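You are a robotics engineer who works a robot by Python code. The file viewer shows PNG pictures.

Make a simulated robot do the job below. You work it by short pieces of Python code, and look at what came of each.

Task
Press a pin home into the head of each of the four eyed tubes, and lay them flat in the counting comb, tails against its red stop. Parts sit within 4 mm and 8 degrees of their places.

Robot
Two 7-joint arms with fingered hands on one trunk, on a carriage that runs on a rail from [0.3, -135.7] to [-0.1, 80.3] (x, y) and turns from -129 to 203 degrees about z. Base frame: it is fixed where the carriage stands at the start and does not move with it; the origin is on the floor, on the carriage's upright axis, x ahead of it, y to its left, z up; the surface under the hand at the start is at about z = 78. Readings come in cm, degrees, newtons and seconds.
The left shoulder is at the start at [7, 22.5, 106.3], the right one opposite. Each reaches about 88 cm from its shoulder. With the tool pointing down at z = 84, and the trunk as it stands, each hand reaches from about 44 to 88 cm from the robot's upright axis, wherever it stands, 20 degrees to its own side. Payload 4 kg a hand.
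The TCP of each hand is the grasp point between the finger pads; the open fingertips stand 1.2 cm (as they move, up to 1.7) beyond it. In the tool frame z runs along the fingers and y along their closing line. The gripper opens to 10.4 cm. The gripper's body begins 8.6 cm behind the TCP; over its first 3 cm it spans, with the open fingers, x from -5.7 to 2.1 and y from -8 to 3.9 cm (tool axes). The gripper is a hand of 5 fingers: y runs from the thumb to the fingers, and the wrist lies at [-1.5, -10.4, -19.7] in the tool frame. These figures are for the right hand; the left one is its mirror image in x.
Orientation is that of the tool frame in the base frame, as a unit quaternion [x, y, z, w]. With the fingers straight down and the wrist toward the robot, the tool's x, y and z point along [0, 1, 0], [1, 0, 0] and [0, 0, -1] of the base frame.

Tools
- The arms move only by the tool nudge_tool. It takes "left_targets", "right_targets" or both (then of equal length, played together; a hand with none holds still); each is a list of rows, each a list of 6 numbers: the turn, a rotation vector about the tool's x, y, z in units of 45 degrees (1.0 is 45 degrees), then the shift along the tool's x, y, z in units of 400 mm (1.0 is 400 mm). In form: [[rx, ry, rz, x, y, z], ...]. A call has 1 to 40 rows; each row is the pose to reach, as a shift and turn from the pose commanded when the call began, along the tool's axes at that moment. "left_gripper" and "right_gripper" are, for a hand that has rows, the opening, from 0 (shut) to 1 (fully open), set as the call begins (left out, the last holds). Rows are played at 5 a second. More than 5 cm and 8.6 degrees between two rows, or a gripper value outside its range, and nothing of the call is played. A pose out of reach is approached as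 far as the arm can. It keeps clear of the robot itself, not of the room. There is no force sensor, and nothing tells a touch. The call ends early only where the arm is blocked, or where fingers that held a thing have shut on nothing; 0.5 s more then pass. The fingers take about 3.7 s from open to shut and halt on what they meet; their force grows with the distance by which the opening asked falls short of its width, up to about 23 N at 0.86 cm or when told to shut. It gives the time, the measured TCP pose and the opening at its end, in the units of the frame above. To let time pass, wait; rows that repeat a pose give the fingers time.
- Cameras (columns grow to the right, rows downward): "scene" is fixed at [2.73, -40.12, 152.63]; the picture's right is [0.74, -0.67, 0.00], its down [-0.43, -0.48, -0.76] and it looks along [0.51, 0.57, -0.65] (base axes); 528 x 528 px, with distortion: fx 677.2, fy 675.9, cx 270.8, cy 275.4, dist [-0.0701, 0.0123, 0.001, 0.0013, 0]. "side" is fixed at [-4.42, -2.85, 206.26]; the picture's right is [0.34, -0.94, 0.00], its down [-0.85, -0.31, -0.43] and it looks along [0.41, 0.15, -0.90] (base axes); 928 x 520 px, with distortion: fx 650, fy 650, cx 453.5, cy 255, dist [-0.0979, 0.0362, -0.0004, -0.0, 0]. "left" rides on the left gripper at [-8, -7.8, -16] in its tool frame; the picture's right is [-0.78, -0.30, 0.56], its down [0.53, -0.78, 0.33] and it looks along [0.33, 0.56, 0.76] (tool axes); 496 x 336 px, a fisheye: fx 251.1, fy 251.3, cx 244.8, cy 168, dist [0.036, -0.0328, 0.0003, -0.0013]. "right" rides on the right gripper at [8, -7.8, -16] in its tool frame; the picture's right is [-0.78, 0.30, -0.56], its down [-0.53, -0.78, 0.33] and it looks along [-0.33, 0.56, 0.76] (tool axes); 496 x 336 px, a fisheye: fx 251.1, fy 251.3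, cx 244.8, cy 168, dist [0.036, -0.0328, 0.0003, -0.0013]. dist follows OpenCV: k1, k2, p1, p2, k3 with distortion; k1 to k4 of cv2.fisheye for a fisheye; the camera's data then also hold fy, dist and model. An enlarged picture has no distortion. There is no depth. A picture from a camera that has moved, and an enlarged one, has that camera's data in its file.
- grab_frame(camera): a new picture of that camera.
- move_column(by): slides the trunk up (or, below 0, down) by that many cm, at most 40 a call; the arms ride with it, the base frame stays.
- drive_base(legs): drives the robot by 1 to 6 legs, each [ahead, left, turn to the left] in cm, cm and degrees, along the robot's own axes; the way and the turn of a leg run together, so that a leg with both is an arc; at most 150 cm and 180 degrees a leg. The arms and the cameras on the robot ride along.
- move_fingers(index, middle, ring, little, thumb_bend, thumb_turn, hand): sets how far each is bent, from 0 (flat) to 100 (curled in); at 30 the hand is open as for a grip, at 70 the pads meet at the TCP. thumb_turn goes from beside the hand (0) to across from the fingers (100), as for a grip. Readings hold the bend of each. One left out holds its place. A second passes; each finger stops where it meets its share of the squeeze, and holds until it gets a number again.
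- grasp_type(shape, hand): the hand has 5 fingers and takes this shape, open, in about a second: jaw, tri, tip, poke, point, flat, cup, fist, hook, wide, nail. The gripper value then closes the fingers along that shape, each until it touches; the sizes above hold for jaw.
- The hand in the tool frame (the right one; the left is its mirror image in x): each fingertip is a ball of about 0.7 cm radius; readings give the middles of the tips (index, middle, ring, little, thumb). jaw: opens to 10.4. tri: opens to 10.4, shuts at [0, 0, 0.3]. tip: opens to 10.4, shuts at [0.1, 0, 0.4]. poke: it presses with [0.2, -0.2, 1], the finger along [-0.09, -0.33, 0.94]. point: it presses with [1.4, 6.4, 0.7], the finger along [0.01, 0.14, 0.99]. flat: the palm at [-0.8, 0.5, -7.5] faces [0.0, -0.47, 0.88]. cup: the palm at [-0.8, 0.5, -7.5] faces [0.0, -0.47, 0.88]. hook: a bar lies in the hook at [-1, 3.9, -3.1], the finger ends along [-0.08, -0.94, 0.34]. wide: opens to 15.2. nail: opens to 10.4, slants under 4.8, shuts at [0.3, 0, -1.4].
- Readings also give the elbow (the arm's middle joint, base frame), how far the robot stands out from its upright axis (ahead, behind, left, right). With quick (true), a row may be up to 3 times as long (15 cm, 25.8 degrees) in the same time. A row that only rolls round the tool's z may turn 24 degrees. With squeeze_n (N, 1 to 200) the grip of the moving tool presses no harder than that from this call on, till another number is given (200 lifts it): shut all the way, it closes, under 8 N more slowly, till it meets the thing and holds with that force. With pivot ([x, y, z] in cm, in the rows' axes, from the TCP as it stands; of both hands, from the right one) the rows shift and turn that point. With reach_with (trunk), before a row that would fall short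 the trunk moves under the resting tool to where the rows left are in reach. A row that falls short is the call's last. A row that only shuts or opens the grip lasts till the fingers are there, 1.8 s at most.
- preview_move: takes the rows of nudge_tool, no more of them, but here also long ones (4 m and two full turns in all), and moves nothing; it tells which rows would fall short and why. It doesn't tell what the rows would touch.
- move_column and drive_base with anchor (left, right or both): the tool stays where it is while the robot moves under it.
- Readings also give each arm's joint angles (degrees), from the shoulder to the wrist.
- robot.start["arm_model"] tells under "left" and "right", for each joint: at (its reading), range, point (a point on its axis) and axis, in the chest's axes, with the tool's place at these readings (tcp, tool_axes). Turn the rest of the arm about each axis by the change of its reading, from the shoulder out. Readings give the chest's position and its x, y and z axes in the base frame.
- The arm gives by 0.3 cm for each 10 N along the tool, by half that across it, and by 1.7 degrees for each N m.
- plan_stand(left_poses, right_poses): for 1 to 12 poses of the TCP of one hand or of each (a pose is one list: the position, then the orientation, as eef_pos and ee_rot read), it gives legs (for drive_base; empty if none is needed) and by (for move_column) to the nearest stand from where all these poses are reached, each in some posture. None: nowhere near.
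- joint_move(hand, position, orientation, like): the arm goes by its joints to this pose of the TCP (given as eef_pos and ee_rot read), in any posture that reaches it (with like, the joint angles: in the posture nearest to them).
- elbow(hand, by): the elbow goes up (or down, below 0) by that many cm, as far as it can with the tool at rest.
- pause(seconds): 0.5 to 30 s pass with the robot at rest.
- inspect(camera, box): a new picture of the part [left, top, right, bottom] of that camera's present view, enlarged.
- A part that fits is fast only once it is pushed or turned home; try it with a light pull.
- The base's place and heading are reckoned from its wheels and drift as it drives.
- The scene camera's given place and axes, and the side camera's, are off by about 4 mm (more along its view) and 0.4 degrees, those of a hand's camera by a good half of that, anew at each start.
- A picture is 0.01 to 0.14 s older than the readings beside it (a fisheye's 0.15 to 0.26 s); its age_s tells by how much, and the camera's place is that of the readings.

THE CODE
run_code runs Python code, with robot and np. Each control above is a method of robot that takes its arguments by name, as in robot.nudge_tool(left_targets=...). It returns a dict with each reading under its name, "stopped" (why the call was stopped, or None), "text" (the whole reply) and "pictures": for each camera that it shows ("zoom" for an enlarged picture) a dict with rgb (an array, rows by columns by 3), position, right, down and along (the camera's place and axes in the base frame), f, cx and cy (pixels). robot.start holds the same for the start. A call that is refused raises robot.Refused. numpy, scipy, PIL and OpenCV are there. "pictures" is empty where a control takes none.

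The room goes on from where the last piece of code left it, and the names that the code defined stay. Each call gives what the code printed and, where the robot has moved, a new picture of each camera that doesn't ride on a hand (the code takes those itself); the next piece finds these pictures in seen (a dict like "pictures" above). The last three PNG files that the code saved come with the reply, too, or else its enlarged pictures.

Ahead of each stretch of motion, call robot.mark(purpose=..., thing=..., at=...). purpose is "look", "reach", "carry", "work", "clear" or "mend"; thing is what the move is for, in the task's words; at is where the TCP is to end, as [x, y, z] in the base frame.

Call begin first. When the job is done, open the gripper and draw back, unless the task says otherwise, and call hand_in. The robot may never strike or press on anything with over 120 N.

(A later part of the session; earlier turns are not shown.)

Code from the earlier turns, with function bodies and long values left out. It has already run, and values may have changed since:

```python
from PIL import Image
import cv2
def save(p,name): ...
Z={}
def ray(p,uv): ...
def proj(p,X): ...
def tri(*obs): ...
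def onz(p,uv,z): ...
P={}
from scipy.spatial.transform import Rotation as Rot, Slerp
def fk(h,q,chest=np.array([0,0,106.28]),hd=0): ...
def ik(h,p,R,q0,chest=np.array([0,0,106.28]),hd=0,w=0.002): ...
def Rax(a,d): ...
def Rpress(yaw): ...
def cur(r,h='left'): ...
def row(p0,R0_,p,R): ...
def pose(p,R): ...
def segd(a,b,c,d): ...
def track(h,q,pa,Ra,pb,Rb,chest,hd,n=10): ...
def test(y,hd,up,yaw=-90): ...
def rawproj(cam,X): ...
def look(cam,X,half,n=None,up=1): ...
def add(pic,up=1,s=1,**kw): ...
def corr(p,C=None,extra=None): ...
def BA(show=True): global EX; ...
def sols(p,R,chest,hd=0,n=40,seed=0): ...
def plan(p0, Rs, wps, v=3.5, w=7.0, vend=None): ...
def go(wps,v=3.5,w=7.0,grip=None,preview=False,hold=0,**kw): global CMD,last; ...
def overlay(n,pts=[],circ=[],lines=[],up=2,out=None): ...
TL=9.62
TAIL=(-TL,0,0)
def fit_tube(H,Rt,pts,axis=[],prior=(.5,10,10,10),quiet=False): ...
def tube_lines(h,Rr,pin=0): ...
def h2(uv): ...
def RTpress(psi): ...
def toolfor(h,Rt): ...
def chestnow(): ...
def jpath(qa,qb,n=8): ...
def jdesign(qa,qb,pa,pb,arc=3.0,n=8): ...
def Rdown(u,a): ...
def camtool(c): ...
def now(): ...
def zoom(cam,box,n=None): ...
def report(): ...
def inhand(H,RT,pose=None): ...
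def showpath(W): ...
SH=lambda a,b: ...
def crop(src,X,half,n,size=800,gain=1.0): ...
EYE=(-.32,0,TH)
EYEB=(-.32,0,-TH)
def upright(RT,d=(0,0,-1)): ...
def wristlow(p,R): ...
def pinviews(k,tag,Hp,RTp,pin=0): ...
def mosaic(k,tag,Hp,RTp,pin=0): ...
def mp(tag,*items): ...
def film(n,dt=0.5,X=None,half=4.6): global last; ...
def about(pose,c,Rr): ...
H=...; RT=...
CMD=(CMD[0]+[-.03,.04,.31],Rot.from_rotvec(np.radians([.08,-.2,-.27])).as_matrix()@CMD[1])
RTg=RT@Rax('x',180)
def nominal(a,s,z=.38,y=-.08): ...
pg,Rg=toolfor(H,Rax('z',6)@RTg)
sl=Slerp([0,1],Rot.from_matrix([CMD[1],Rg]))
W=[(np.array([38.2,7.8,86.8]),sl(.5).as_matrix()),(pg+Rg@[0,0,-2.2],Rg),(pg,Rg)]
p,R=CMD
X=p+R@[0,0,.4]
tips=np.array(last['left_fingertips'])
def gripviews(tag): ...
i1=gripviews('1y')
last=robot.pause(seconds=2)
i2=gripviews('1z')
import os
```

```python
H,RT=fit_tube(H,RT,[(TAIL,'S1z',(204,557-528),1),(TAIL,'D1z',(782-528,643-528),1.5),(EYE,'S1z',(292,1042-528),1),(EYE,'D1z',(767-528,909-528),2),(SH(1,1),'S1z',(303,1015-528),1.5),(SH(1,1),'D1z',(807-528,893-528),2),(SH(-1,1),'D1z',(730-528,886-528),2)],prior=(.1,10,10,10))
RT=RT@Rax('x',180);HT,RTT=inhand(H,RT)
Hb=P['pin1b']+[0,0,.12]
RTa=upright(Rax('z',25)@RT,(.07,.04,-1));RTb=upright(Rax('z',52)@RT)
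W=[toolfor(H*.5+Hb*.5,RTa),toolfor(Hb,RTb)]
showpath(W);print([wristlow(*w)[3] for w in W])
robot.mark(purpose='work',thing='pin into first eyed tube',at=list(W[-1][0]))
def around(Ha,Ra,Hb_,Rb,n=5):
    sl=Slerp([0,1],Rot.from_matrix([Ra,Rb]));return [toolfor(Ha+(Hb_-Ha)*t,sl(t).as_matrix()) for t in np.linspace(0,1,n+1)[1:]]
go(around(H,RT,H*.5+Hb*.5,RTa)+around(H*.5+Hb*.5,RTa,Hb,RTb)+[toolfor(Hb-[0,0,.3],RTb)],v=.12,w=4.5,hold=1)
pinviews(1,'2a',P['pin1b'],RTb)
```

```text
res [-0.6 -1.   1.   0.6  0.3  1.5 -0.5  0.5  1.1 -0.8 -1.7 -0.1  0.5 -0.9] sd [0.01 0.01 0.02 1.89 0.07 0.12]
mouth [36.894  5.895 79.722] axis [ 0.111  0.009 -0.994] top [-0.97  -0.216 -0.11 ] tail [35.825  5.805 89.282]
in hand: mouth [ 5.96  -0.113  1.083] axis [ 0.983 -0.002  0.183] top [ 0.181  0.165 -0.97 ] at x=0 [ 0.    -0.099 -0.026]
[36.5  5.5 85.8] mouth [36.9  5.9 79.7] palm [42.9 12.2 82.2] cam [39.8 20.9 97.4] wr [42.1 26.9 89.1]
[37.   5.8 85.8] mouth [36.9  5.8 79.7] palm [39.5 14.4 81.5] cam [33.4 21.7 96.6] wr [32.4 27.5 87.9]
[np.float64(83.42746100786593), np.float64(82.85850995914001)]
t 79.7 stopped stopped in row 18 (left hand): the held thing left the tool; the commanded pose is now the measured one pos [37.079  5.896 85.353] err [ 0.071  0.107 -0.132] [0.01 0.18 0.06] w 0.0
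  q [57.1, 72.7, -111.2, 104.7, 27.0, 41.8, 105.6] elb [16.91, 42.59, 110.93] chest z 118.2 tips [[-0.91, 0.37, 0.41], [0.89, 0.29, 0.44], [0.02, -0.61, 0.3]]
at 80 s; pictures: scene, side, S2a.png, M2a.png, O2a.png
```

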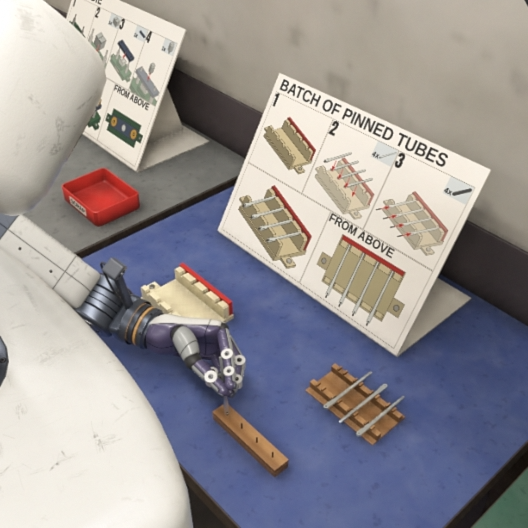

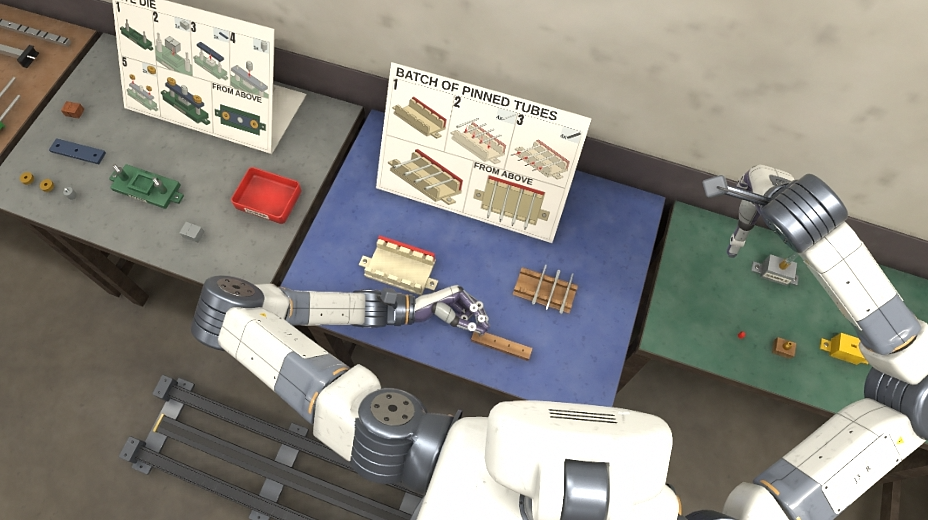

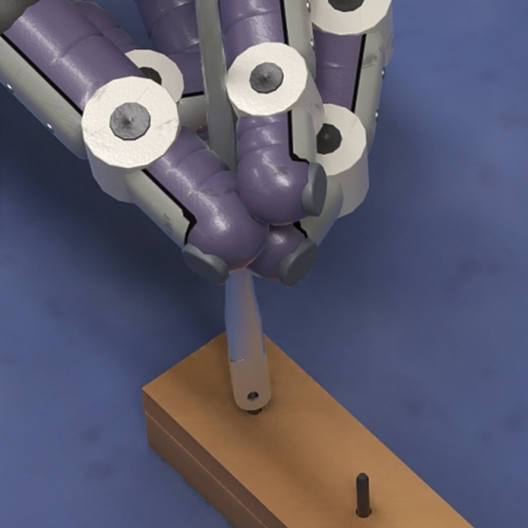

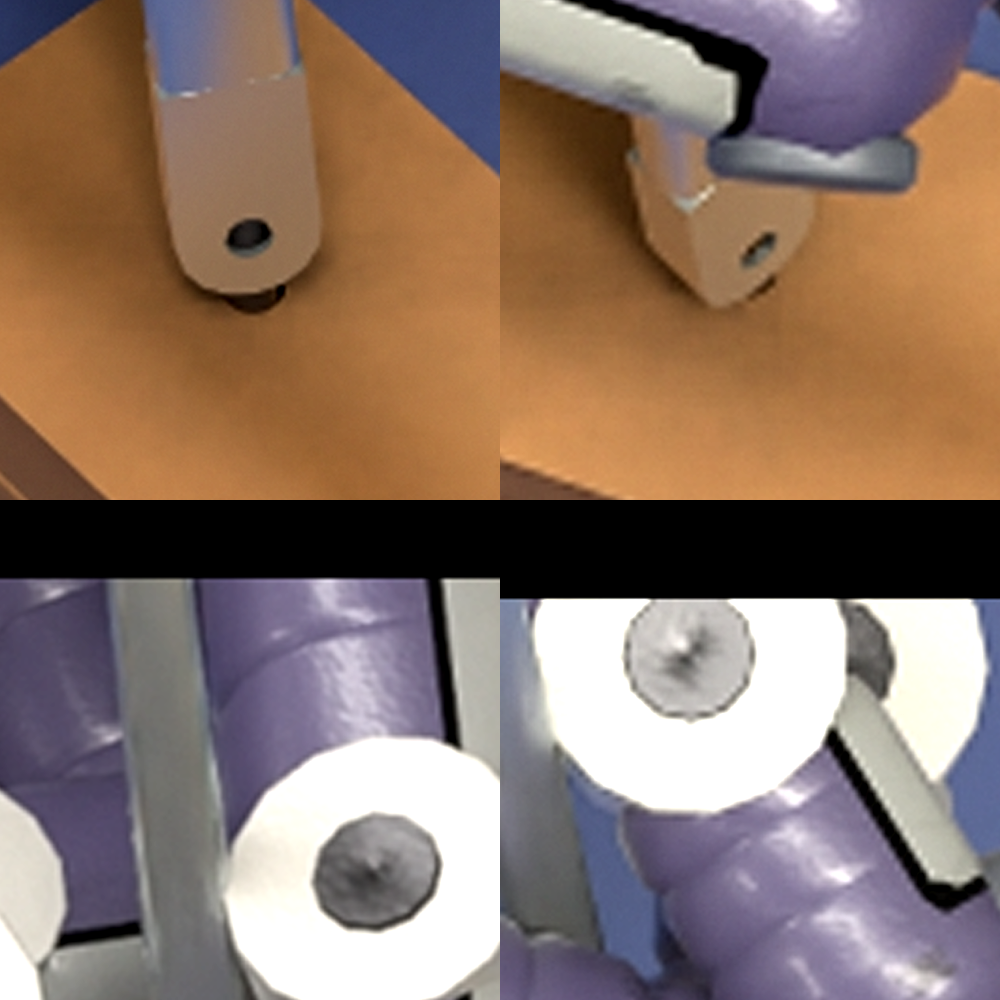

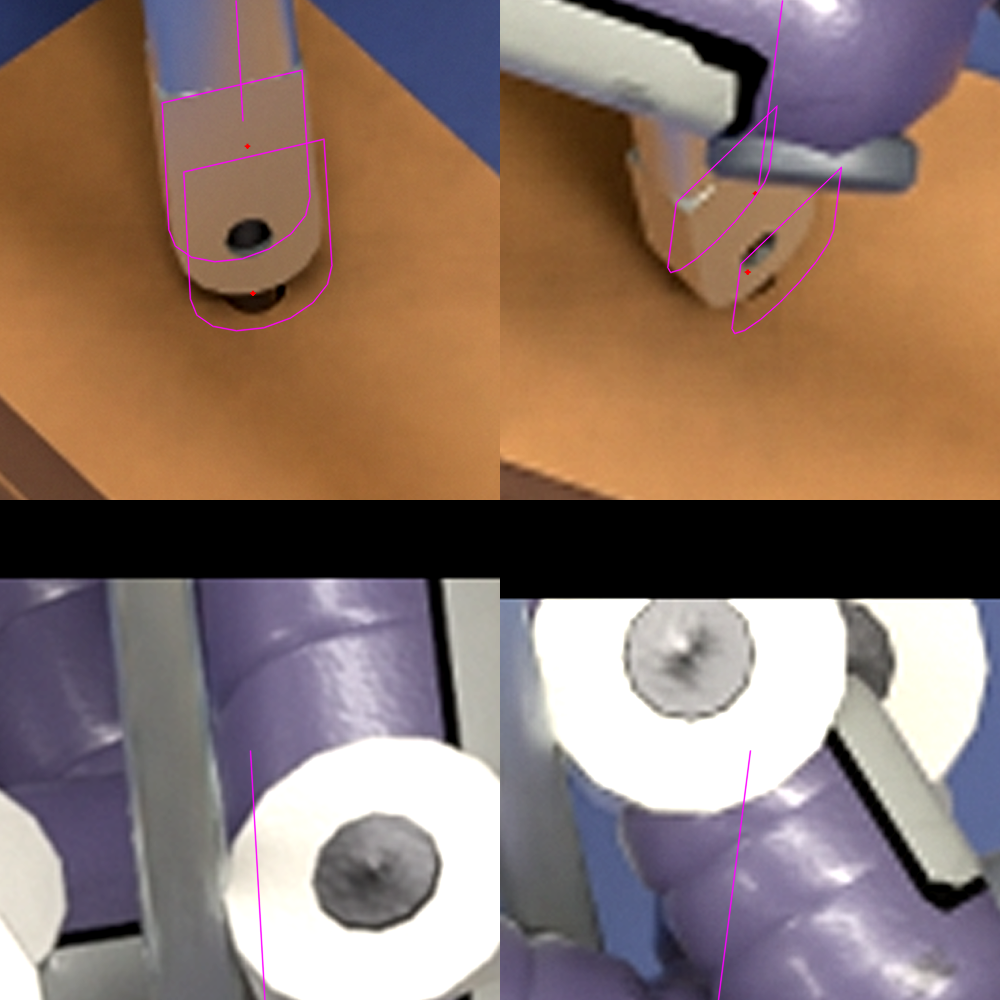

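```python
a_,b_=now(),cur(last);CMD=((a_[0]+b_[0])/2,Rot.from_matrix([a_[1],b_[1]]).mean().as_matrix())
pb=CMD[0]+CMD[1]@[0,0,-3.6]+[0,0,.2]
robot.mark(purpose='mend',thing='first eyed tube',at=list(pb))
go([CMD],grip=0.22)
go([(pb,CMD[1])],v=1.0,grip=0.5)
last=robot.grasp_type(shape='nail',hand='left');report()
look('scene',P['pin1b']+[0,.5,4.5],5,'S2b',2);look('side',P['pin1b']+[0,.5,2],3,'tmpD');crop('tmpD',P['pin1b']+[0,.5,3],2.8,'D2b',1000);look('scene',P['pin1b']+[0,0,.5],1.6,'T2b',2)
```

```text
t 80.8 stopped None pos [37.092  5.895 85.365] err [ 0.027 -0.008  0.039] [ 0.12 -0.02  0.04] w 2.23
  q [57.1, 72.7, -111.2, 104.7, 27.0, 41.8, 105.6] elb [16.91, 42.59, 110.93] chest z 118.2 tips [[-0.9, 1.81, 0.4], [0.97, 1.92, 0.4], [0.01, -2.02, 0.3]]
t 82.3 stopped None pos [37.921  9.199 86.236] err [-0.117 -0.108  0.062] [0.07 0.   0.09] w 5.08
  q [59.7, 75.1, -111.8, 101.3, 22.9, 46.4, 111.6] elb [15.92, 42.7, 112.31] chest z 118.2 tips [[-0.86, 3.3, 0.42], [0.92, 3.28, 0.36], [0.0, -3.33, 0.27]]
t 83.2 stopped None pos [37.903  9.172 86.235] err [-0.135 -0.136  0.06 ] [0.04 0.01 0.06] w 10.16
  q [59.6, 75.1, -111.8, 101.3, 22.9, 46.4, 111.6] elb [15.74, 42.78, 112.31] chest z 118.2 tips [[0.01, 5.61, 0.31], [0.89, -0.45, -4.23], [-0.02, -5.9, 0.28]]
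at 83 s; pictures: scene, side, tmpD.png, D2b.png, T2b.png
```

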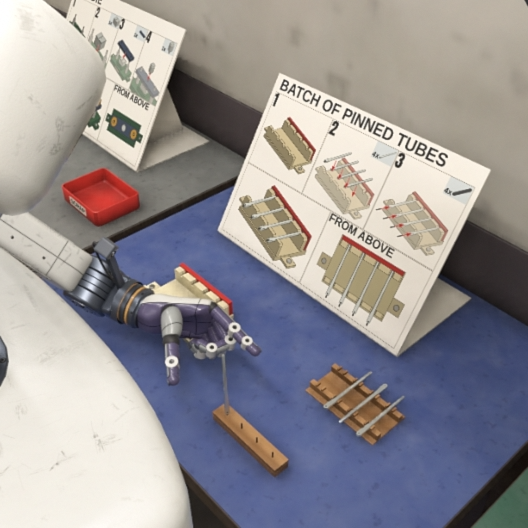

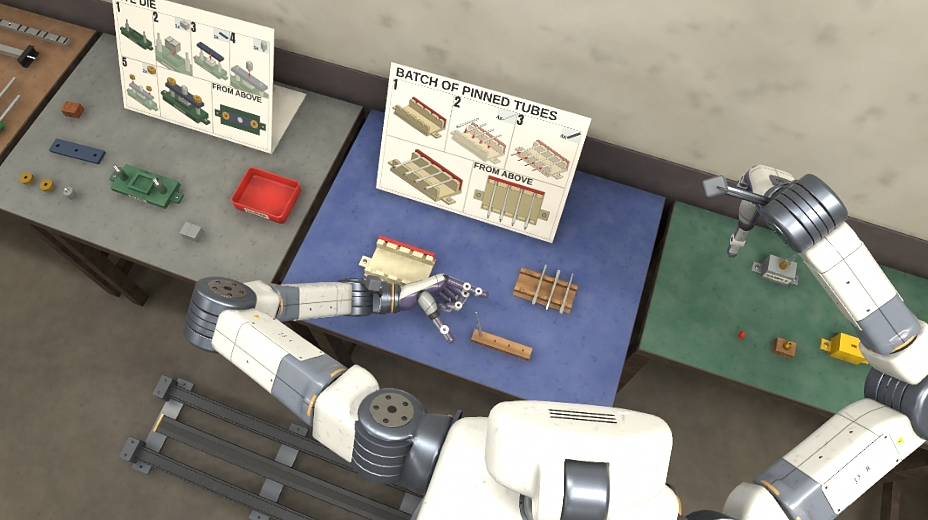

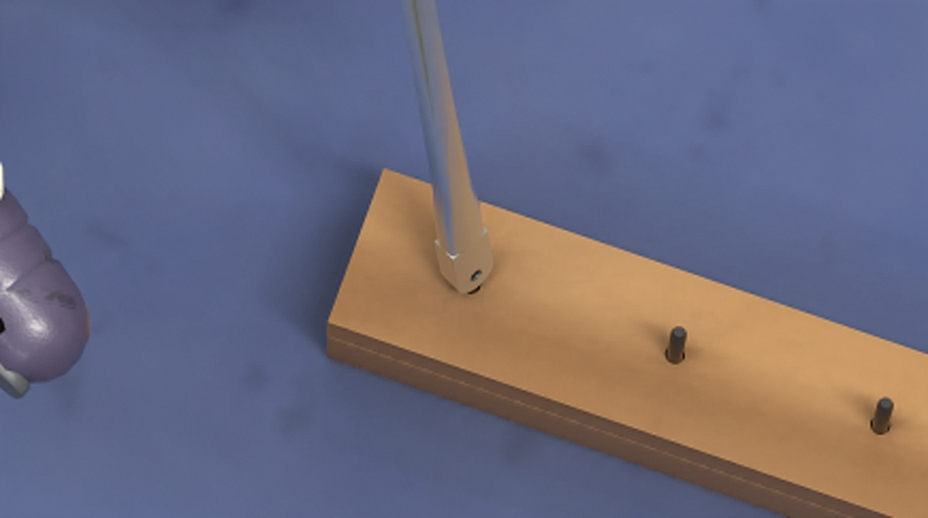

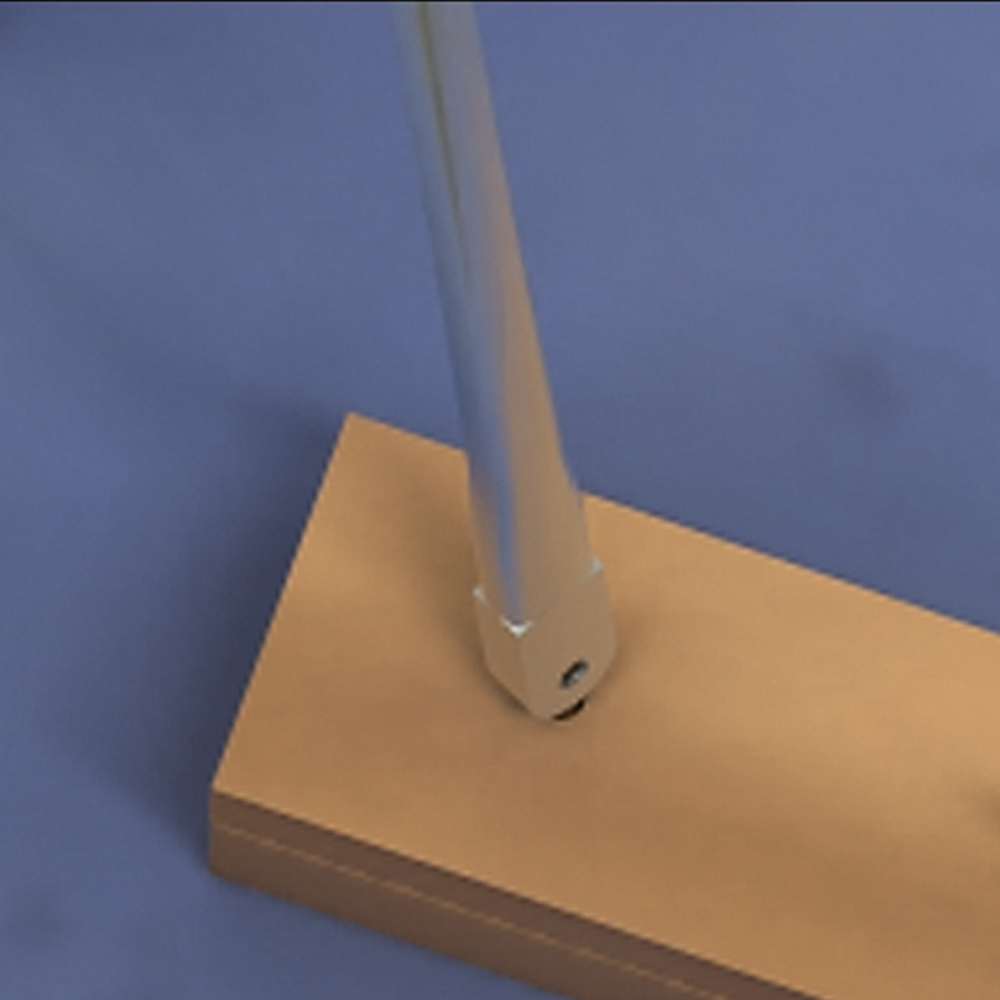

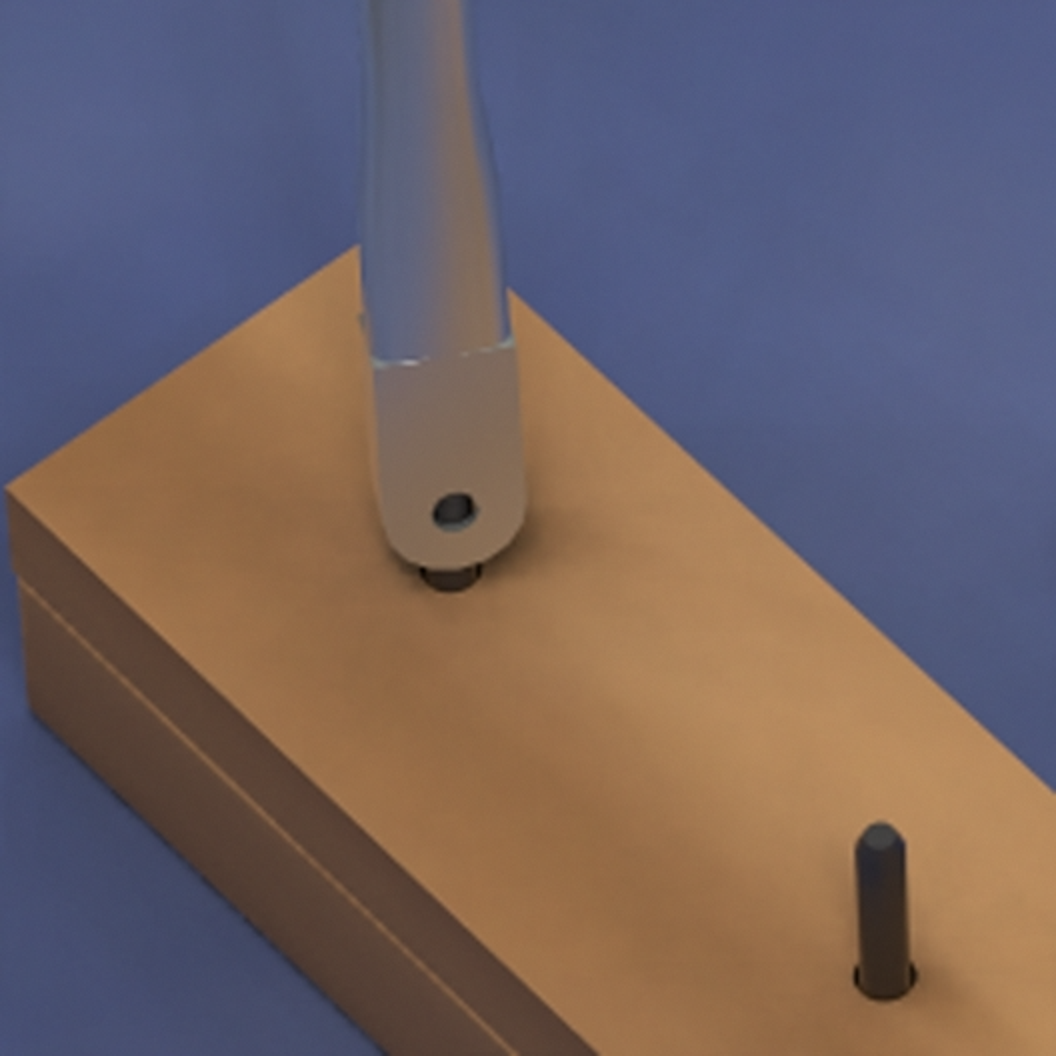

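```python
RTq=upright(RTpress(-122),(-.1,-.15,-1))
H,RT=fit_tube(P['pin1b']+[0,0,.1],RTq,[(EYEB,'T2b',h2((454,511)),1.5),(SH(1,-1),'T2b',h2((371,369)),1.5),(SH(-1,-1),'T2b',h2((515,346)),1.5),(EYEB,'D2b',(574,674),3),(SH(1,-1),'D2b',(519,636),3),(SH(-1,-1),'D2b',(603,566),3),(SH(1,1),'D2b',(473,593),3)],[('D2b',(434,5),3),('T2b',h2((415,5)),2)],prior=(1,40,30,30))
def pinviews(k,tag,Hp,RTp,pin=0):
    tl=Hp-TL*RTp[:,0];mid=(Hp+tl)/2
    look('scene',mid,5.5,'S'+tag);look('scene',Hp,1.6,'T'+tag);look('side',Hp,3,'D'+tag);look('side',tl,3,'E'+tag)
    a=crop('T'+tag,Hp+[0,0,.3],1.1,'a'+tag,500,1.5);b=crop('D'+tag,Hp+[0,0,.3],1.1,'b'+tag,500,1.5);c=crop('S'+tag,tl,1.1,'c'+tag,500,1.3);d=crop('E'+tag,tl,1.1,'d'+tag,500,1.3)
    save(Z['S'+tag],'S'+tag+'.png')
    Image.fromarray(np.vstack([np.hstack([a['rgb'],b['rgb']]),np.hstack([c['rgb'],d['rgb']])])).save('M'+tag+'.png')
    mosaic(k,tag,Hp,RTp,pin)
pinviews(1,'2c',H,RT)
```

```text
res [-0.1  0.4  0.7  0.  -0.7 -0.2  0.1  0.1  0.3 -0.2 -0.3  0.1  0.2 -0.6 -0.1  0.5] sd [0.02 0.01 0.02 1.48 0.7  0.44]
mouth [36.982  5.908 79.724] axis [-0.119 -0.173 -0.978] top [ 0.47   0.857 -0.208] tail [38.124  7.568 89.131]
at 83 s; pictures: S2c.png, M2c.png, O2c.png
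```

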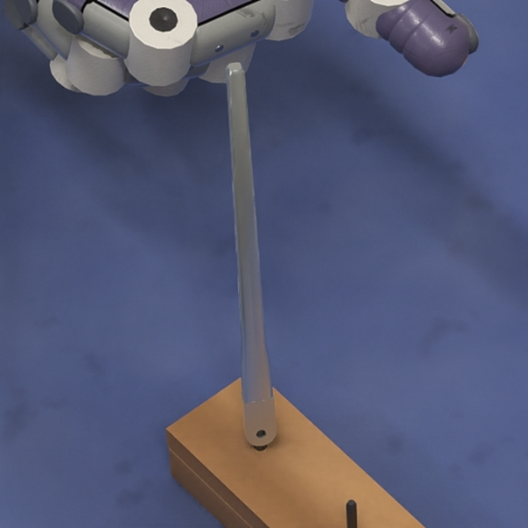

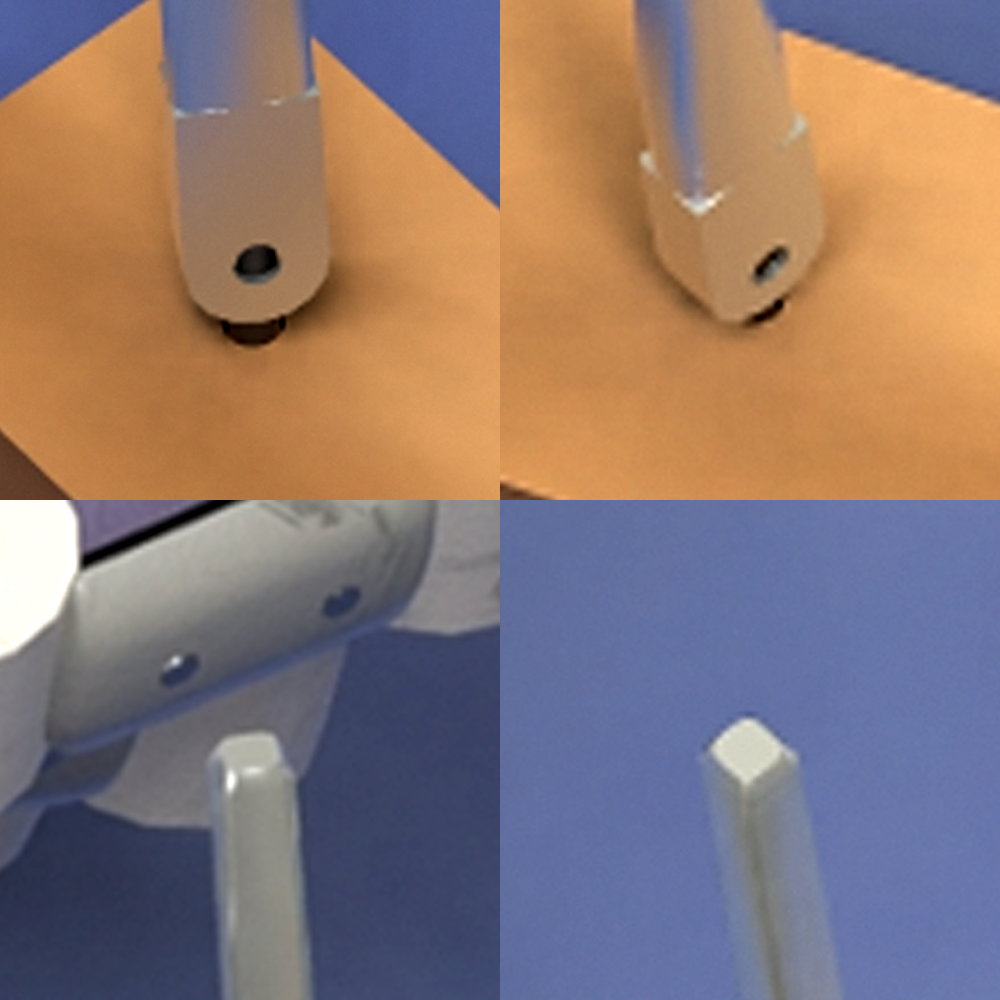

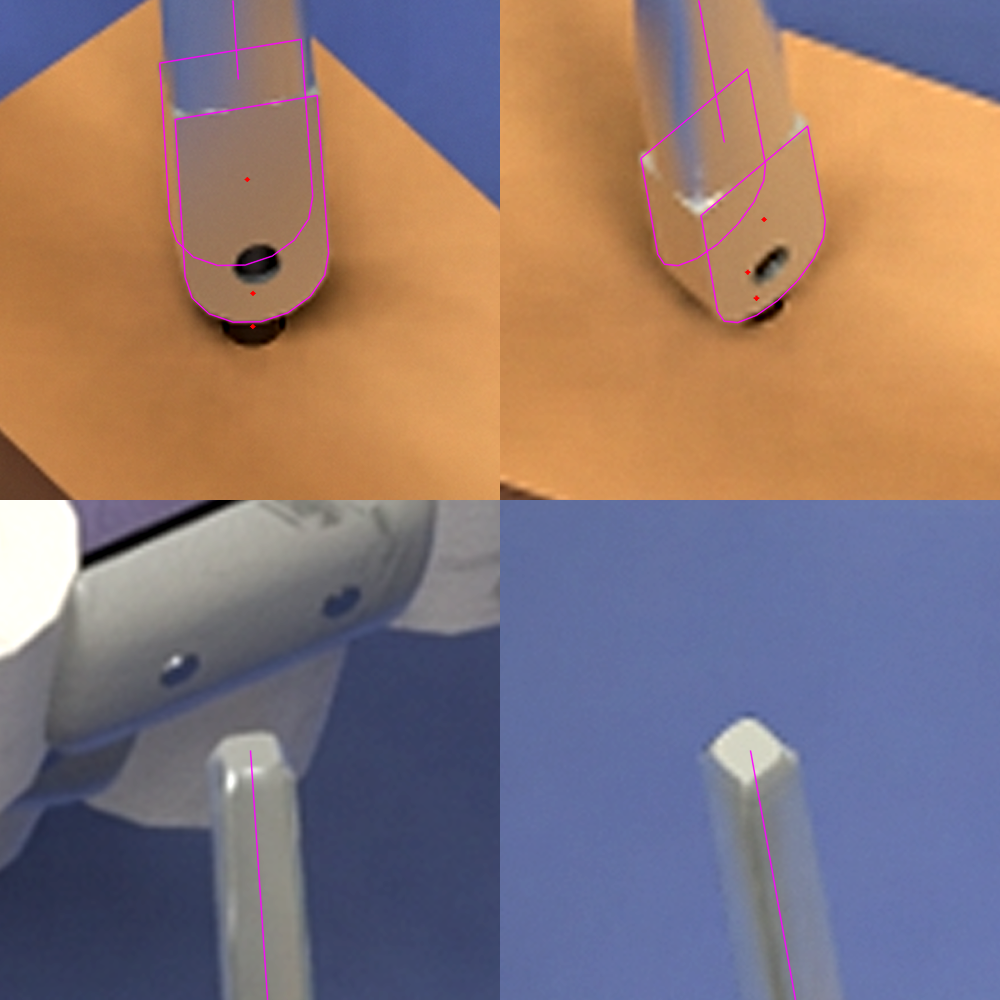

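```python
def nominal(a,s,c=(-.25,-.04,-1.12)):
    ax=np.array([np.cos(np.radians(a)),0,np.sin(np.radians(a))]);top=np.array([ax[2],0,-ax[0]])
    return np.array(c)+s*ax,np.array([ax,np.cross(top,ax),top]).T
HT,RTT=nominal(9,6.1)
pg,Rg=toolfor(H,RT@Rax('x',-8))
W=[(pg+Rg@[0,0,-1.8],Rg),(pg,Rg)]
showpath(W);print(wristlow(pg,Rg))
assert wristlow(pg,Rg)[3]>78.8 and wristlow(pg,Rg)[1][0]<36.5
robot.mark(purpose='mend',thing='first eyed tube',at=list(pg))
go(W,v=.35,w=2,grip=0.125,hold=1)
def checkgrip(tag,X=None):
    p,R=CMD;X=p+R@[-.25,0,-1.2]
    look('scene',X,3,'S'+tag);look('side',X,3,'tmpD');crop('tmpD',X,3,'D'+tag,528);look('left',X,3,'L'+tag)
    tips=np.array(last['left_fingertips'])
    for n in 'SDL': overlay(n+tag,circ=[(p+R@tips[i],.73 if i<4 else .8) for i in(0,4)],pts=[p+R@[-.25,-.04,-1.12]],lines=tube_lines(H,RT),out=n+tag)
checkgrip('2d')
```

```text
[38.   7.6 85.4] mouth [37.6  7.6 79.6] palm [40.5 14.9 79.2] cam [37.  25.5 93. ] wr [35.3 29.6 83.5]
[37.3  5.9 85.5] mouth [37.   5.9 79.7] palm [39.8 13.2 79.3] cam [36.3 23.8 93.1] wr [34.6 28.  83.6]
(array([  55.,   66., -112.,   95.,   27.,   57.,  116.]), array([34.581, 28.009, 83.573]), array([-0.892, -0.258, -0.372]), np.float64(78.44467149548483))
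Traceback (most recent call last):
  File "code67", line 9, in <module>
    assert wristlow(pg,Rg)[3]>78.8 and wristlow(pg,Rg)[1][0]<36.5
           ^^^^^^^^^^^^^^^^^^^^^^^^^^^^^^^^^^^^^^^^^^^^^^^^^^^^^^
AssertionError
at 83 s; pictures: none, as the robot has not moved
```

```python
HT,RTT=nominal(13,6.1)
pg,Rg=toolfor(H,RT@Rax('x',-8))
W=[(pg+Rg@[0,0,-1.8],Rg),(pg,Rg)]
print(wristlow(pg,Rg))
assert wristlow(pg,Rg)[3]>79.3 and wristlow(pg,Rg)[1][0]<36.5
robot.mark(purpose='mend',thing='first eyed tube',at=list(pg))
go(W,v=.35,w=2,grip=0.125,hold=1)
def checkgrip(tag,X=None):
    p,R=CMD;X=p+R@[-.25,0,-1.2]
    look('scene',X,3,'S'+tag);look('side',X,3,'tmpD');crop('tmpD',X,3,'D'+tag,528);look('left',X,3,'L'+tag)
    tips=np.array(last['left_fingertips'])
    for n in 'SDL': overlay(n+tag,circ=[(p+R@tips[i],.73 if i<4 else .8) for i in(0,4)],pts=[p+R@[-.25,-.04,-1.12]],lines=tube_lines(H,RT),out=n+tag)
checkgrip('2d')
```

```text
(array([  57.,   68., -113.,   97.,   24.,   53.,  116.]), array([34.69 , 28.115, 84.868]), array([-0.884, -0.23 , -0.407]), np.float64(79.6476972226379))
t 86.2 stopped None pos [37.329  5.918 85.623] err [0.001 0.006 0.21 ] [-0.1  -0.08  0.14] w 1.3
  q [56.7, 67.6, -112.0, 96.9, 24.4, 52.8, 115.6] elb [19.03, 41.07, 109.42] chest z 118.2 tips [[-0.25, 1.44, -1.33], [0.84, -0.42, -4.7], [-0.15, -1.39, -1.57]]
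at 86 s; pictures: scene, side, S2d.png, D2d.png, L2d.png
```

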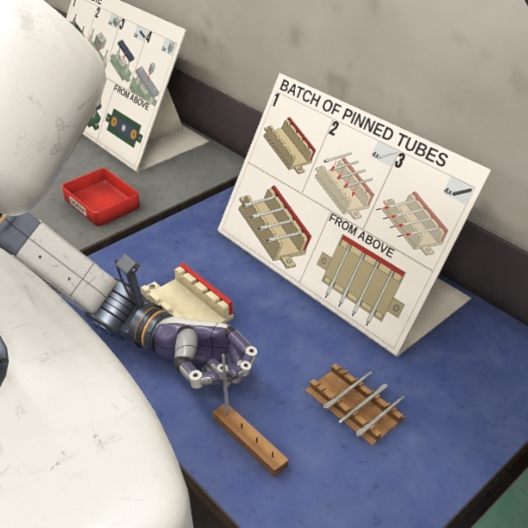

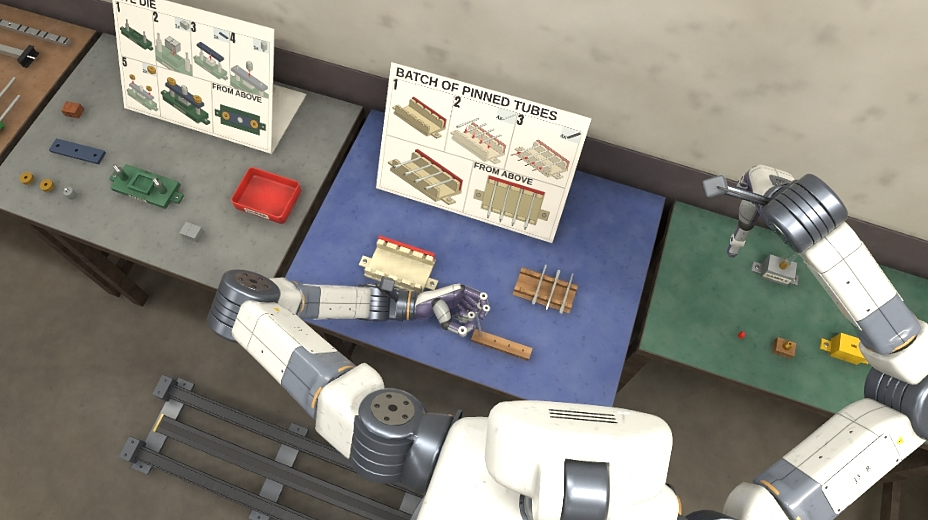

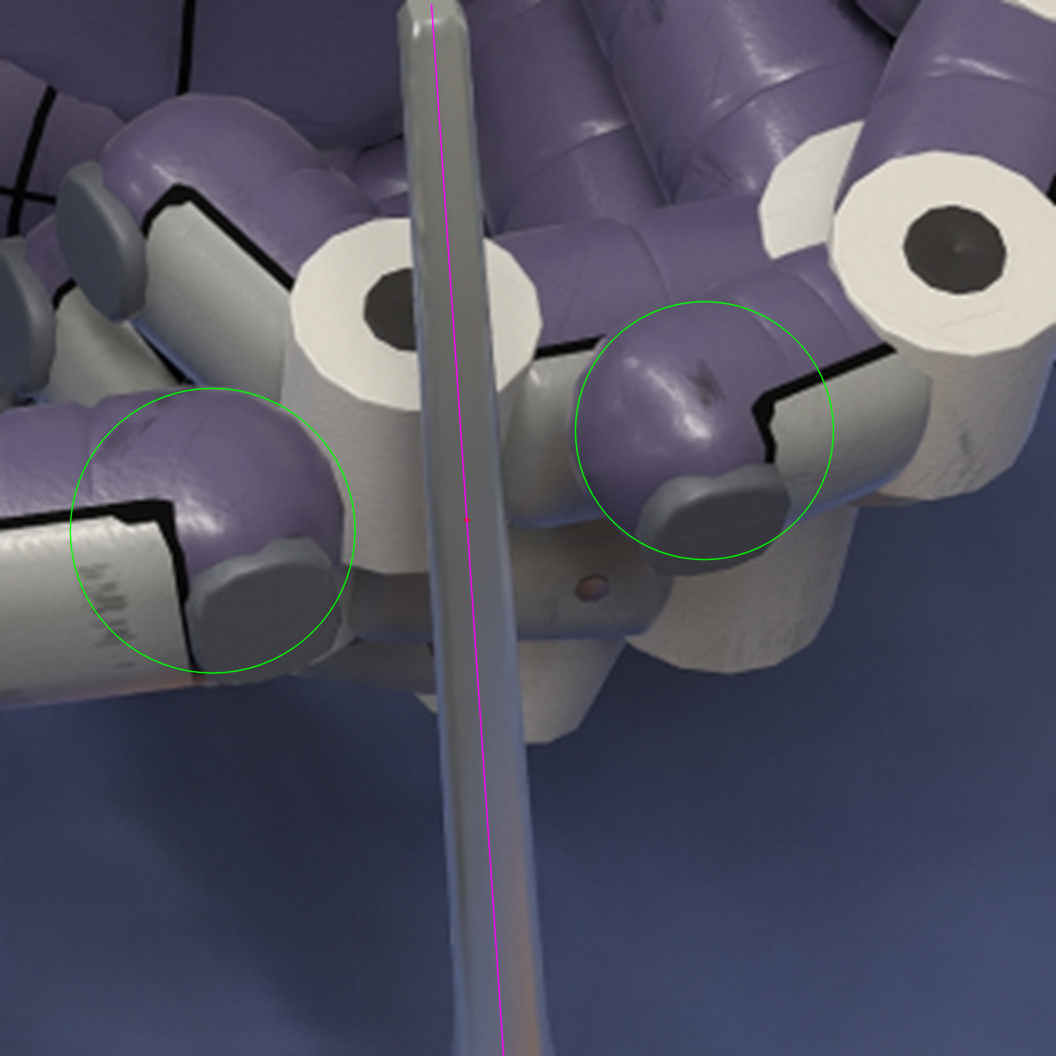

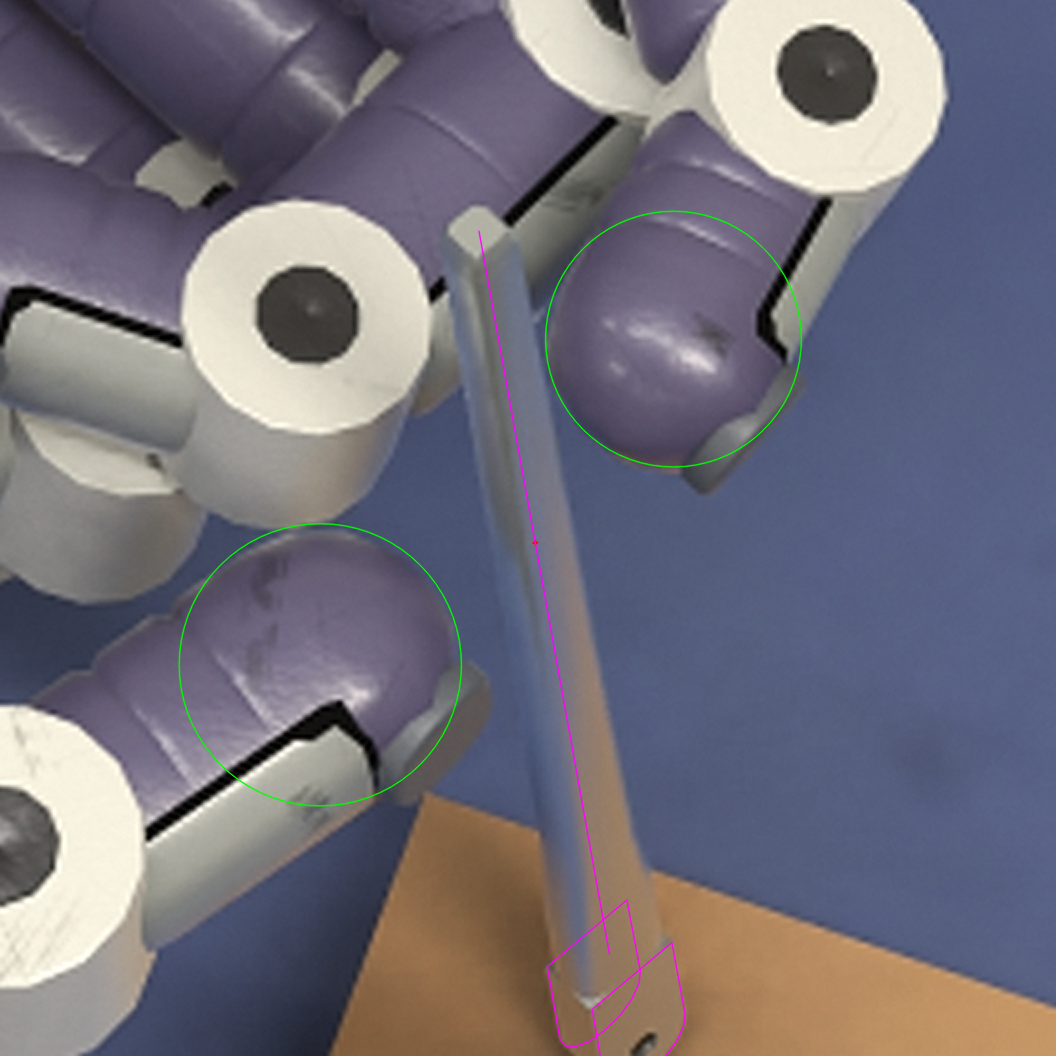

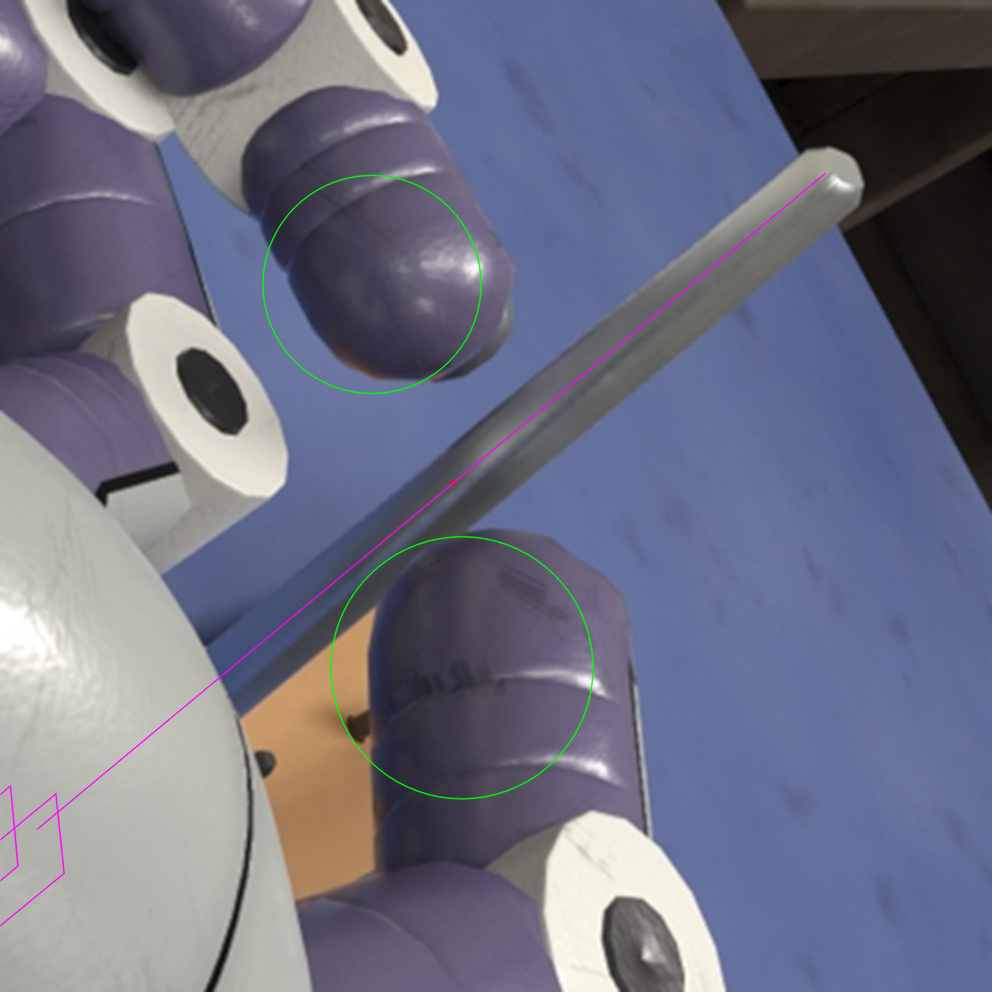

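```python
def gripviews():
    p,R=CMD;X=p+R@[-.25,0,-1.2]
    a=look('scene',X,3.5);Z['tmpD']=look('side',X,3);b=crop('tmpD',X,2.6,'tmpC',528);os.remove('tmpC.png');c=look('left',X,3)
    return np.hstack([cv2.resize(x['rgb'],(450,450),interpolation=cv2.INTER_AREA) for x in(a,b,c)])
go([CMD],grip=0.0,squeeze_n=5)
ims=[gripviews()]
for i in range(2):
    last=robot.pause(seconds=1.7);report();ims.append(gripviews())
Image.fromarray(np.vstack(ims)).save('film.png')
```

```text
t 87.6 stopped None pos [37.319  5.94  85.617] err [-0.009  0.029  0.204] [-0.08 -0.07  0.14] w 0.0
  q [56.7, 67.6, -112.0, 96.8, 24.4, 52.8, 115.6] elb [18.87, 41.26, 109.67] chest z 118.2 tips [[-0.37, 0.44, -1.35], [0.85, -0.41, -5.21], [-0.22, -1.07, -1.46]]
t 89.3 stopped None pos [37.317  5.931 85.616] err [-0.011  0.019  0.203] [-0.08 -0.08  0.13] w 0.0
  q [56.7, 67.6, -112.0, 96.8, 24.4, 52.8, 115.6] elb [18.73, 41.52, 109.44] chest z 118.2 tips [[-0.37, 0.44, -1.35], [0.78, -0.33, -5.65], [-0.22, -1.07, -1.46]]
t 91.0 stopped None pos [37.317  5.931 85.616] err [-0.011  0.019  0.203] [-0.08 -0.07  0.13] w 0.0
  q [56.7, 67.6, -112.0, 96.8, 24.4, 52.8, 115.6] elb [18.82, 41.31, 109.36] chest z 118.2 tips [[-0.37, 0.44, -1.35], [0.78, -0.33, -5.65], [-0.22, -1.07, -1.46]]
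at 91 s; pictures: scene, side, film.png
```

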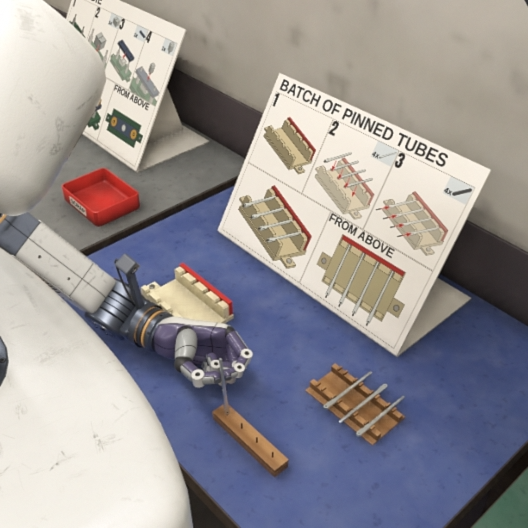

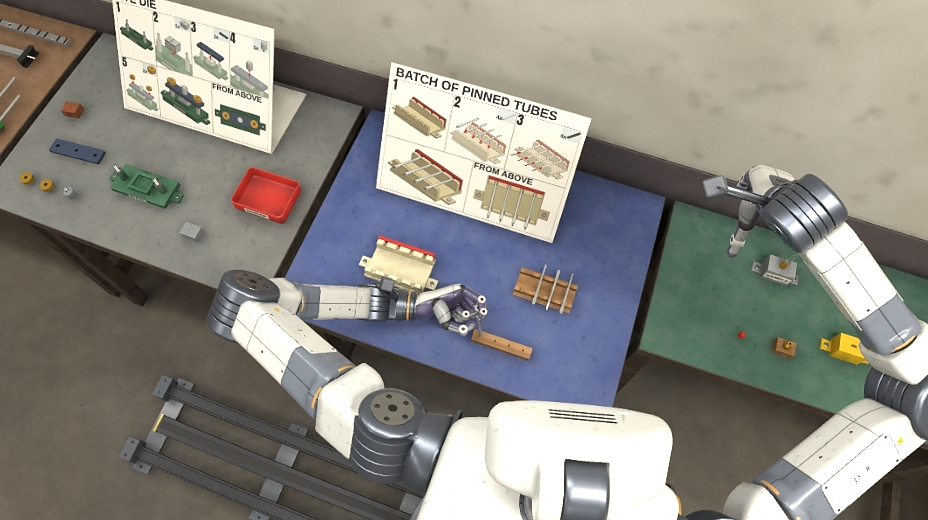

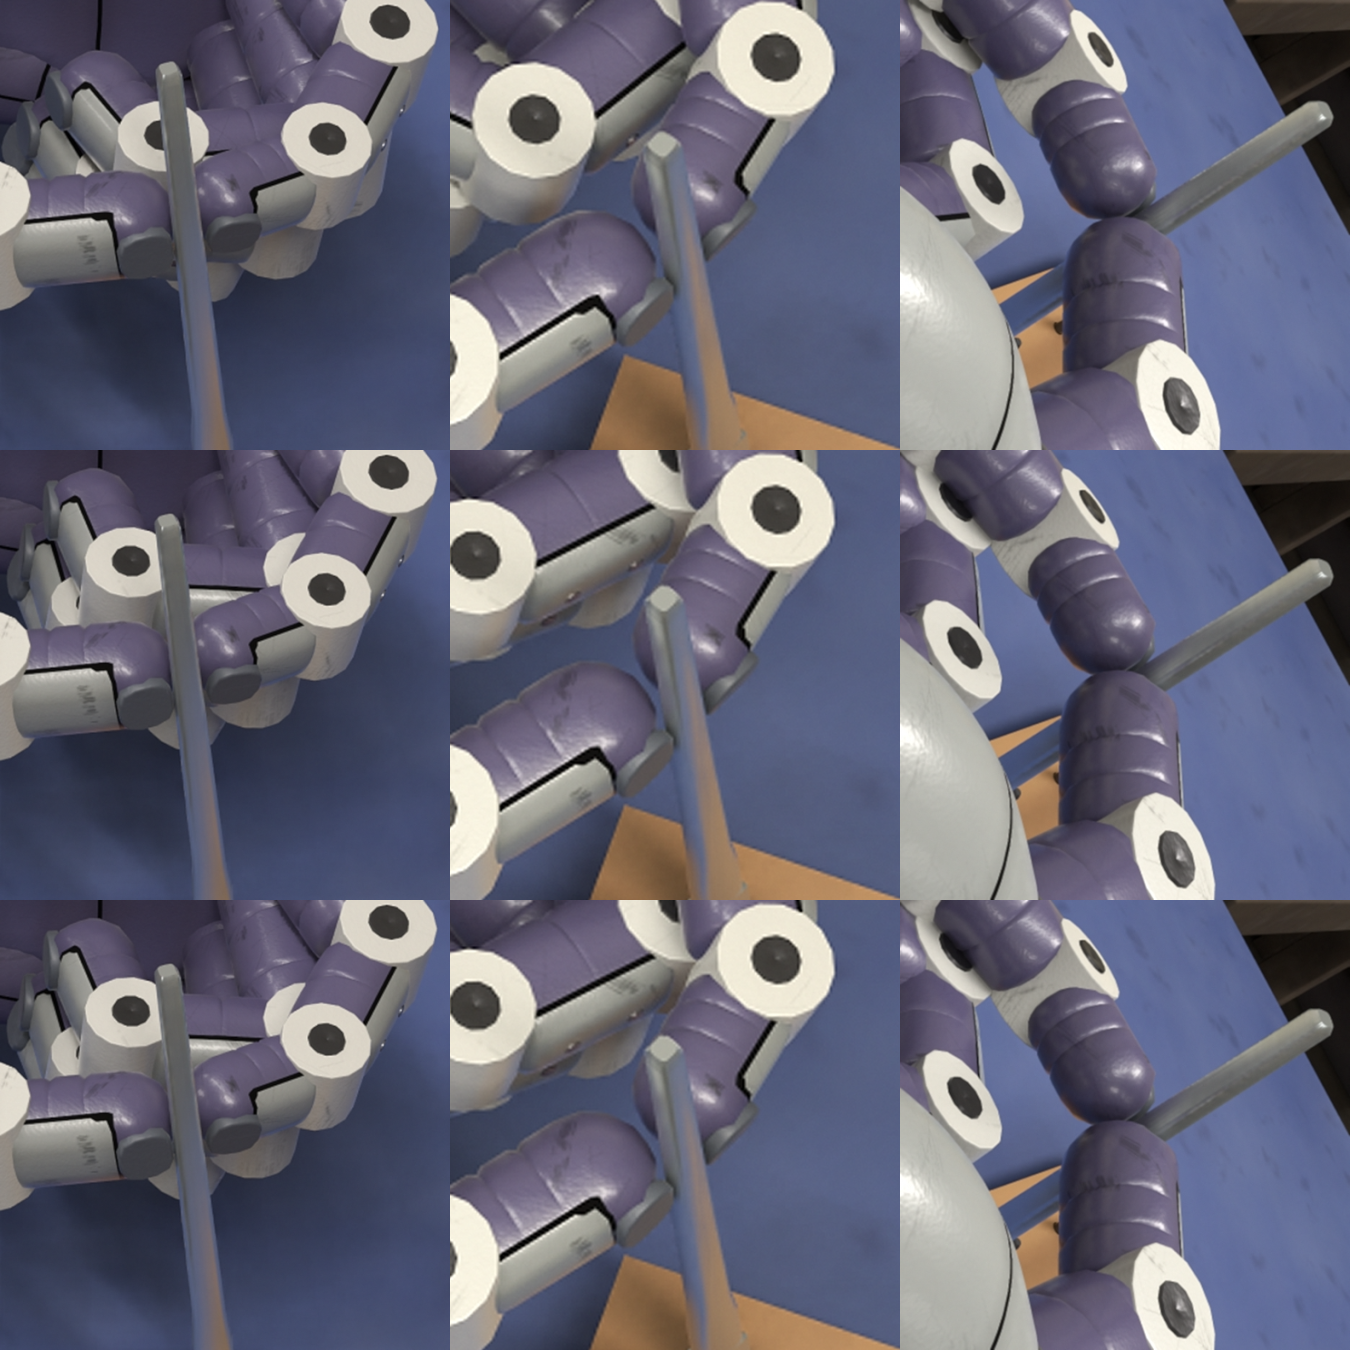

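```python
p,R=CMD
RTq=upright(RT,H-(p+R@[-.25,-.3,-1.0]))
pinviews(1,'2e',H,RTq)
```

```text
at 91 s; pictures: S2e.png, M2e.png, O2e.png
```

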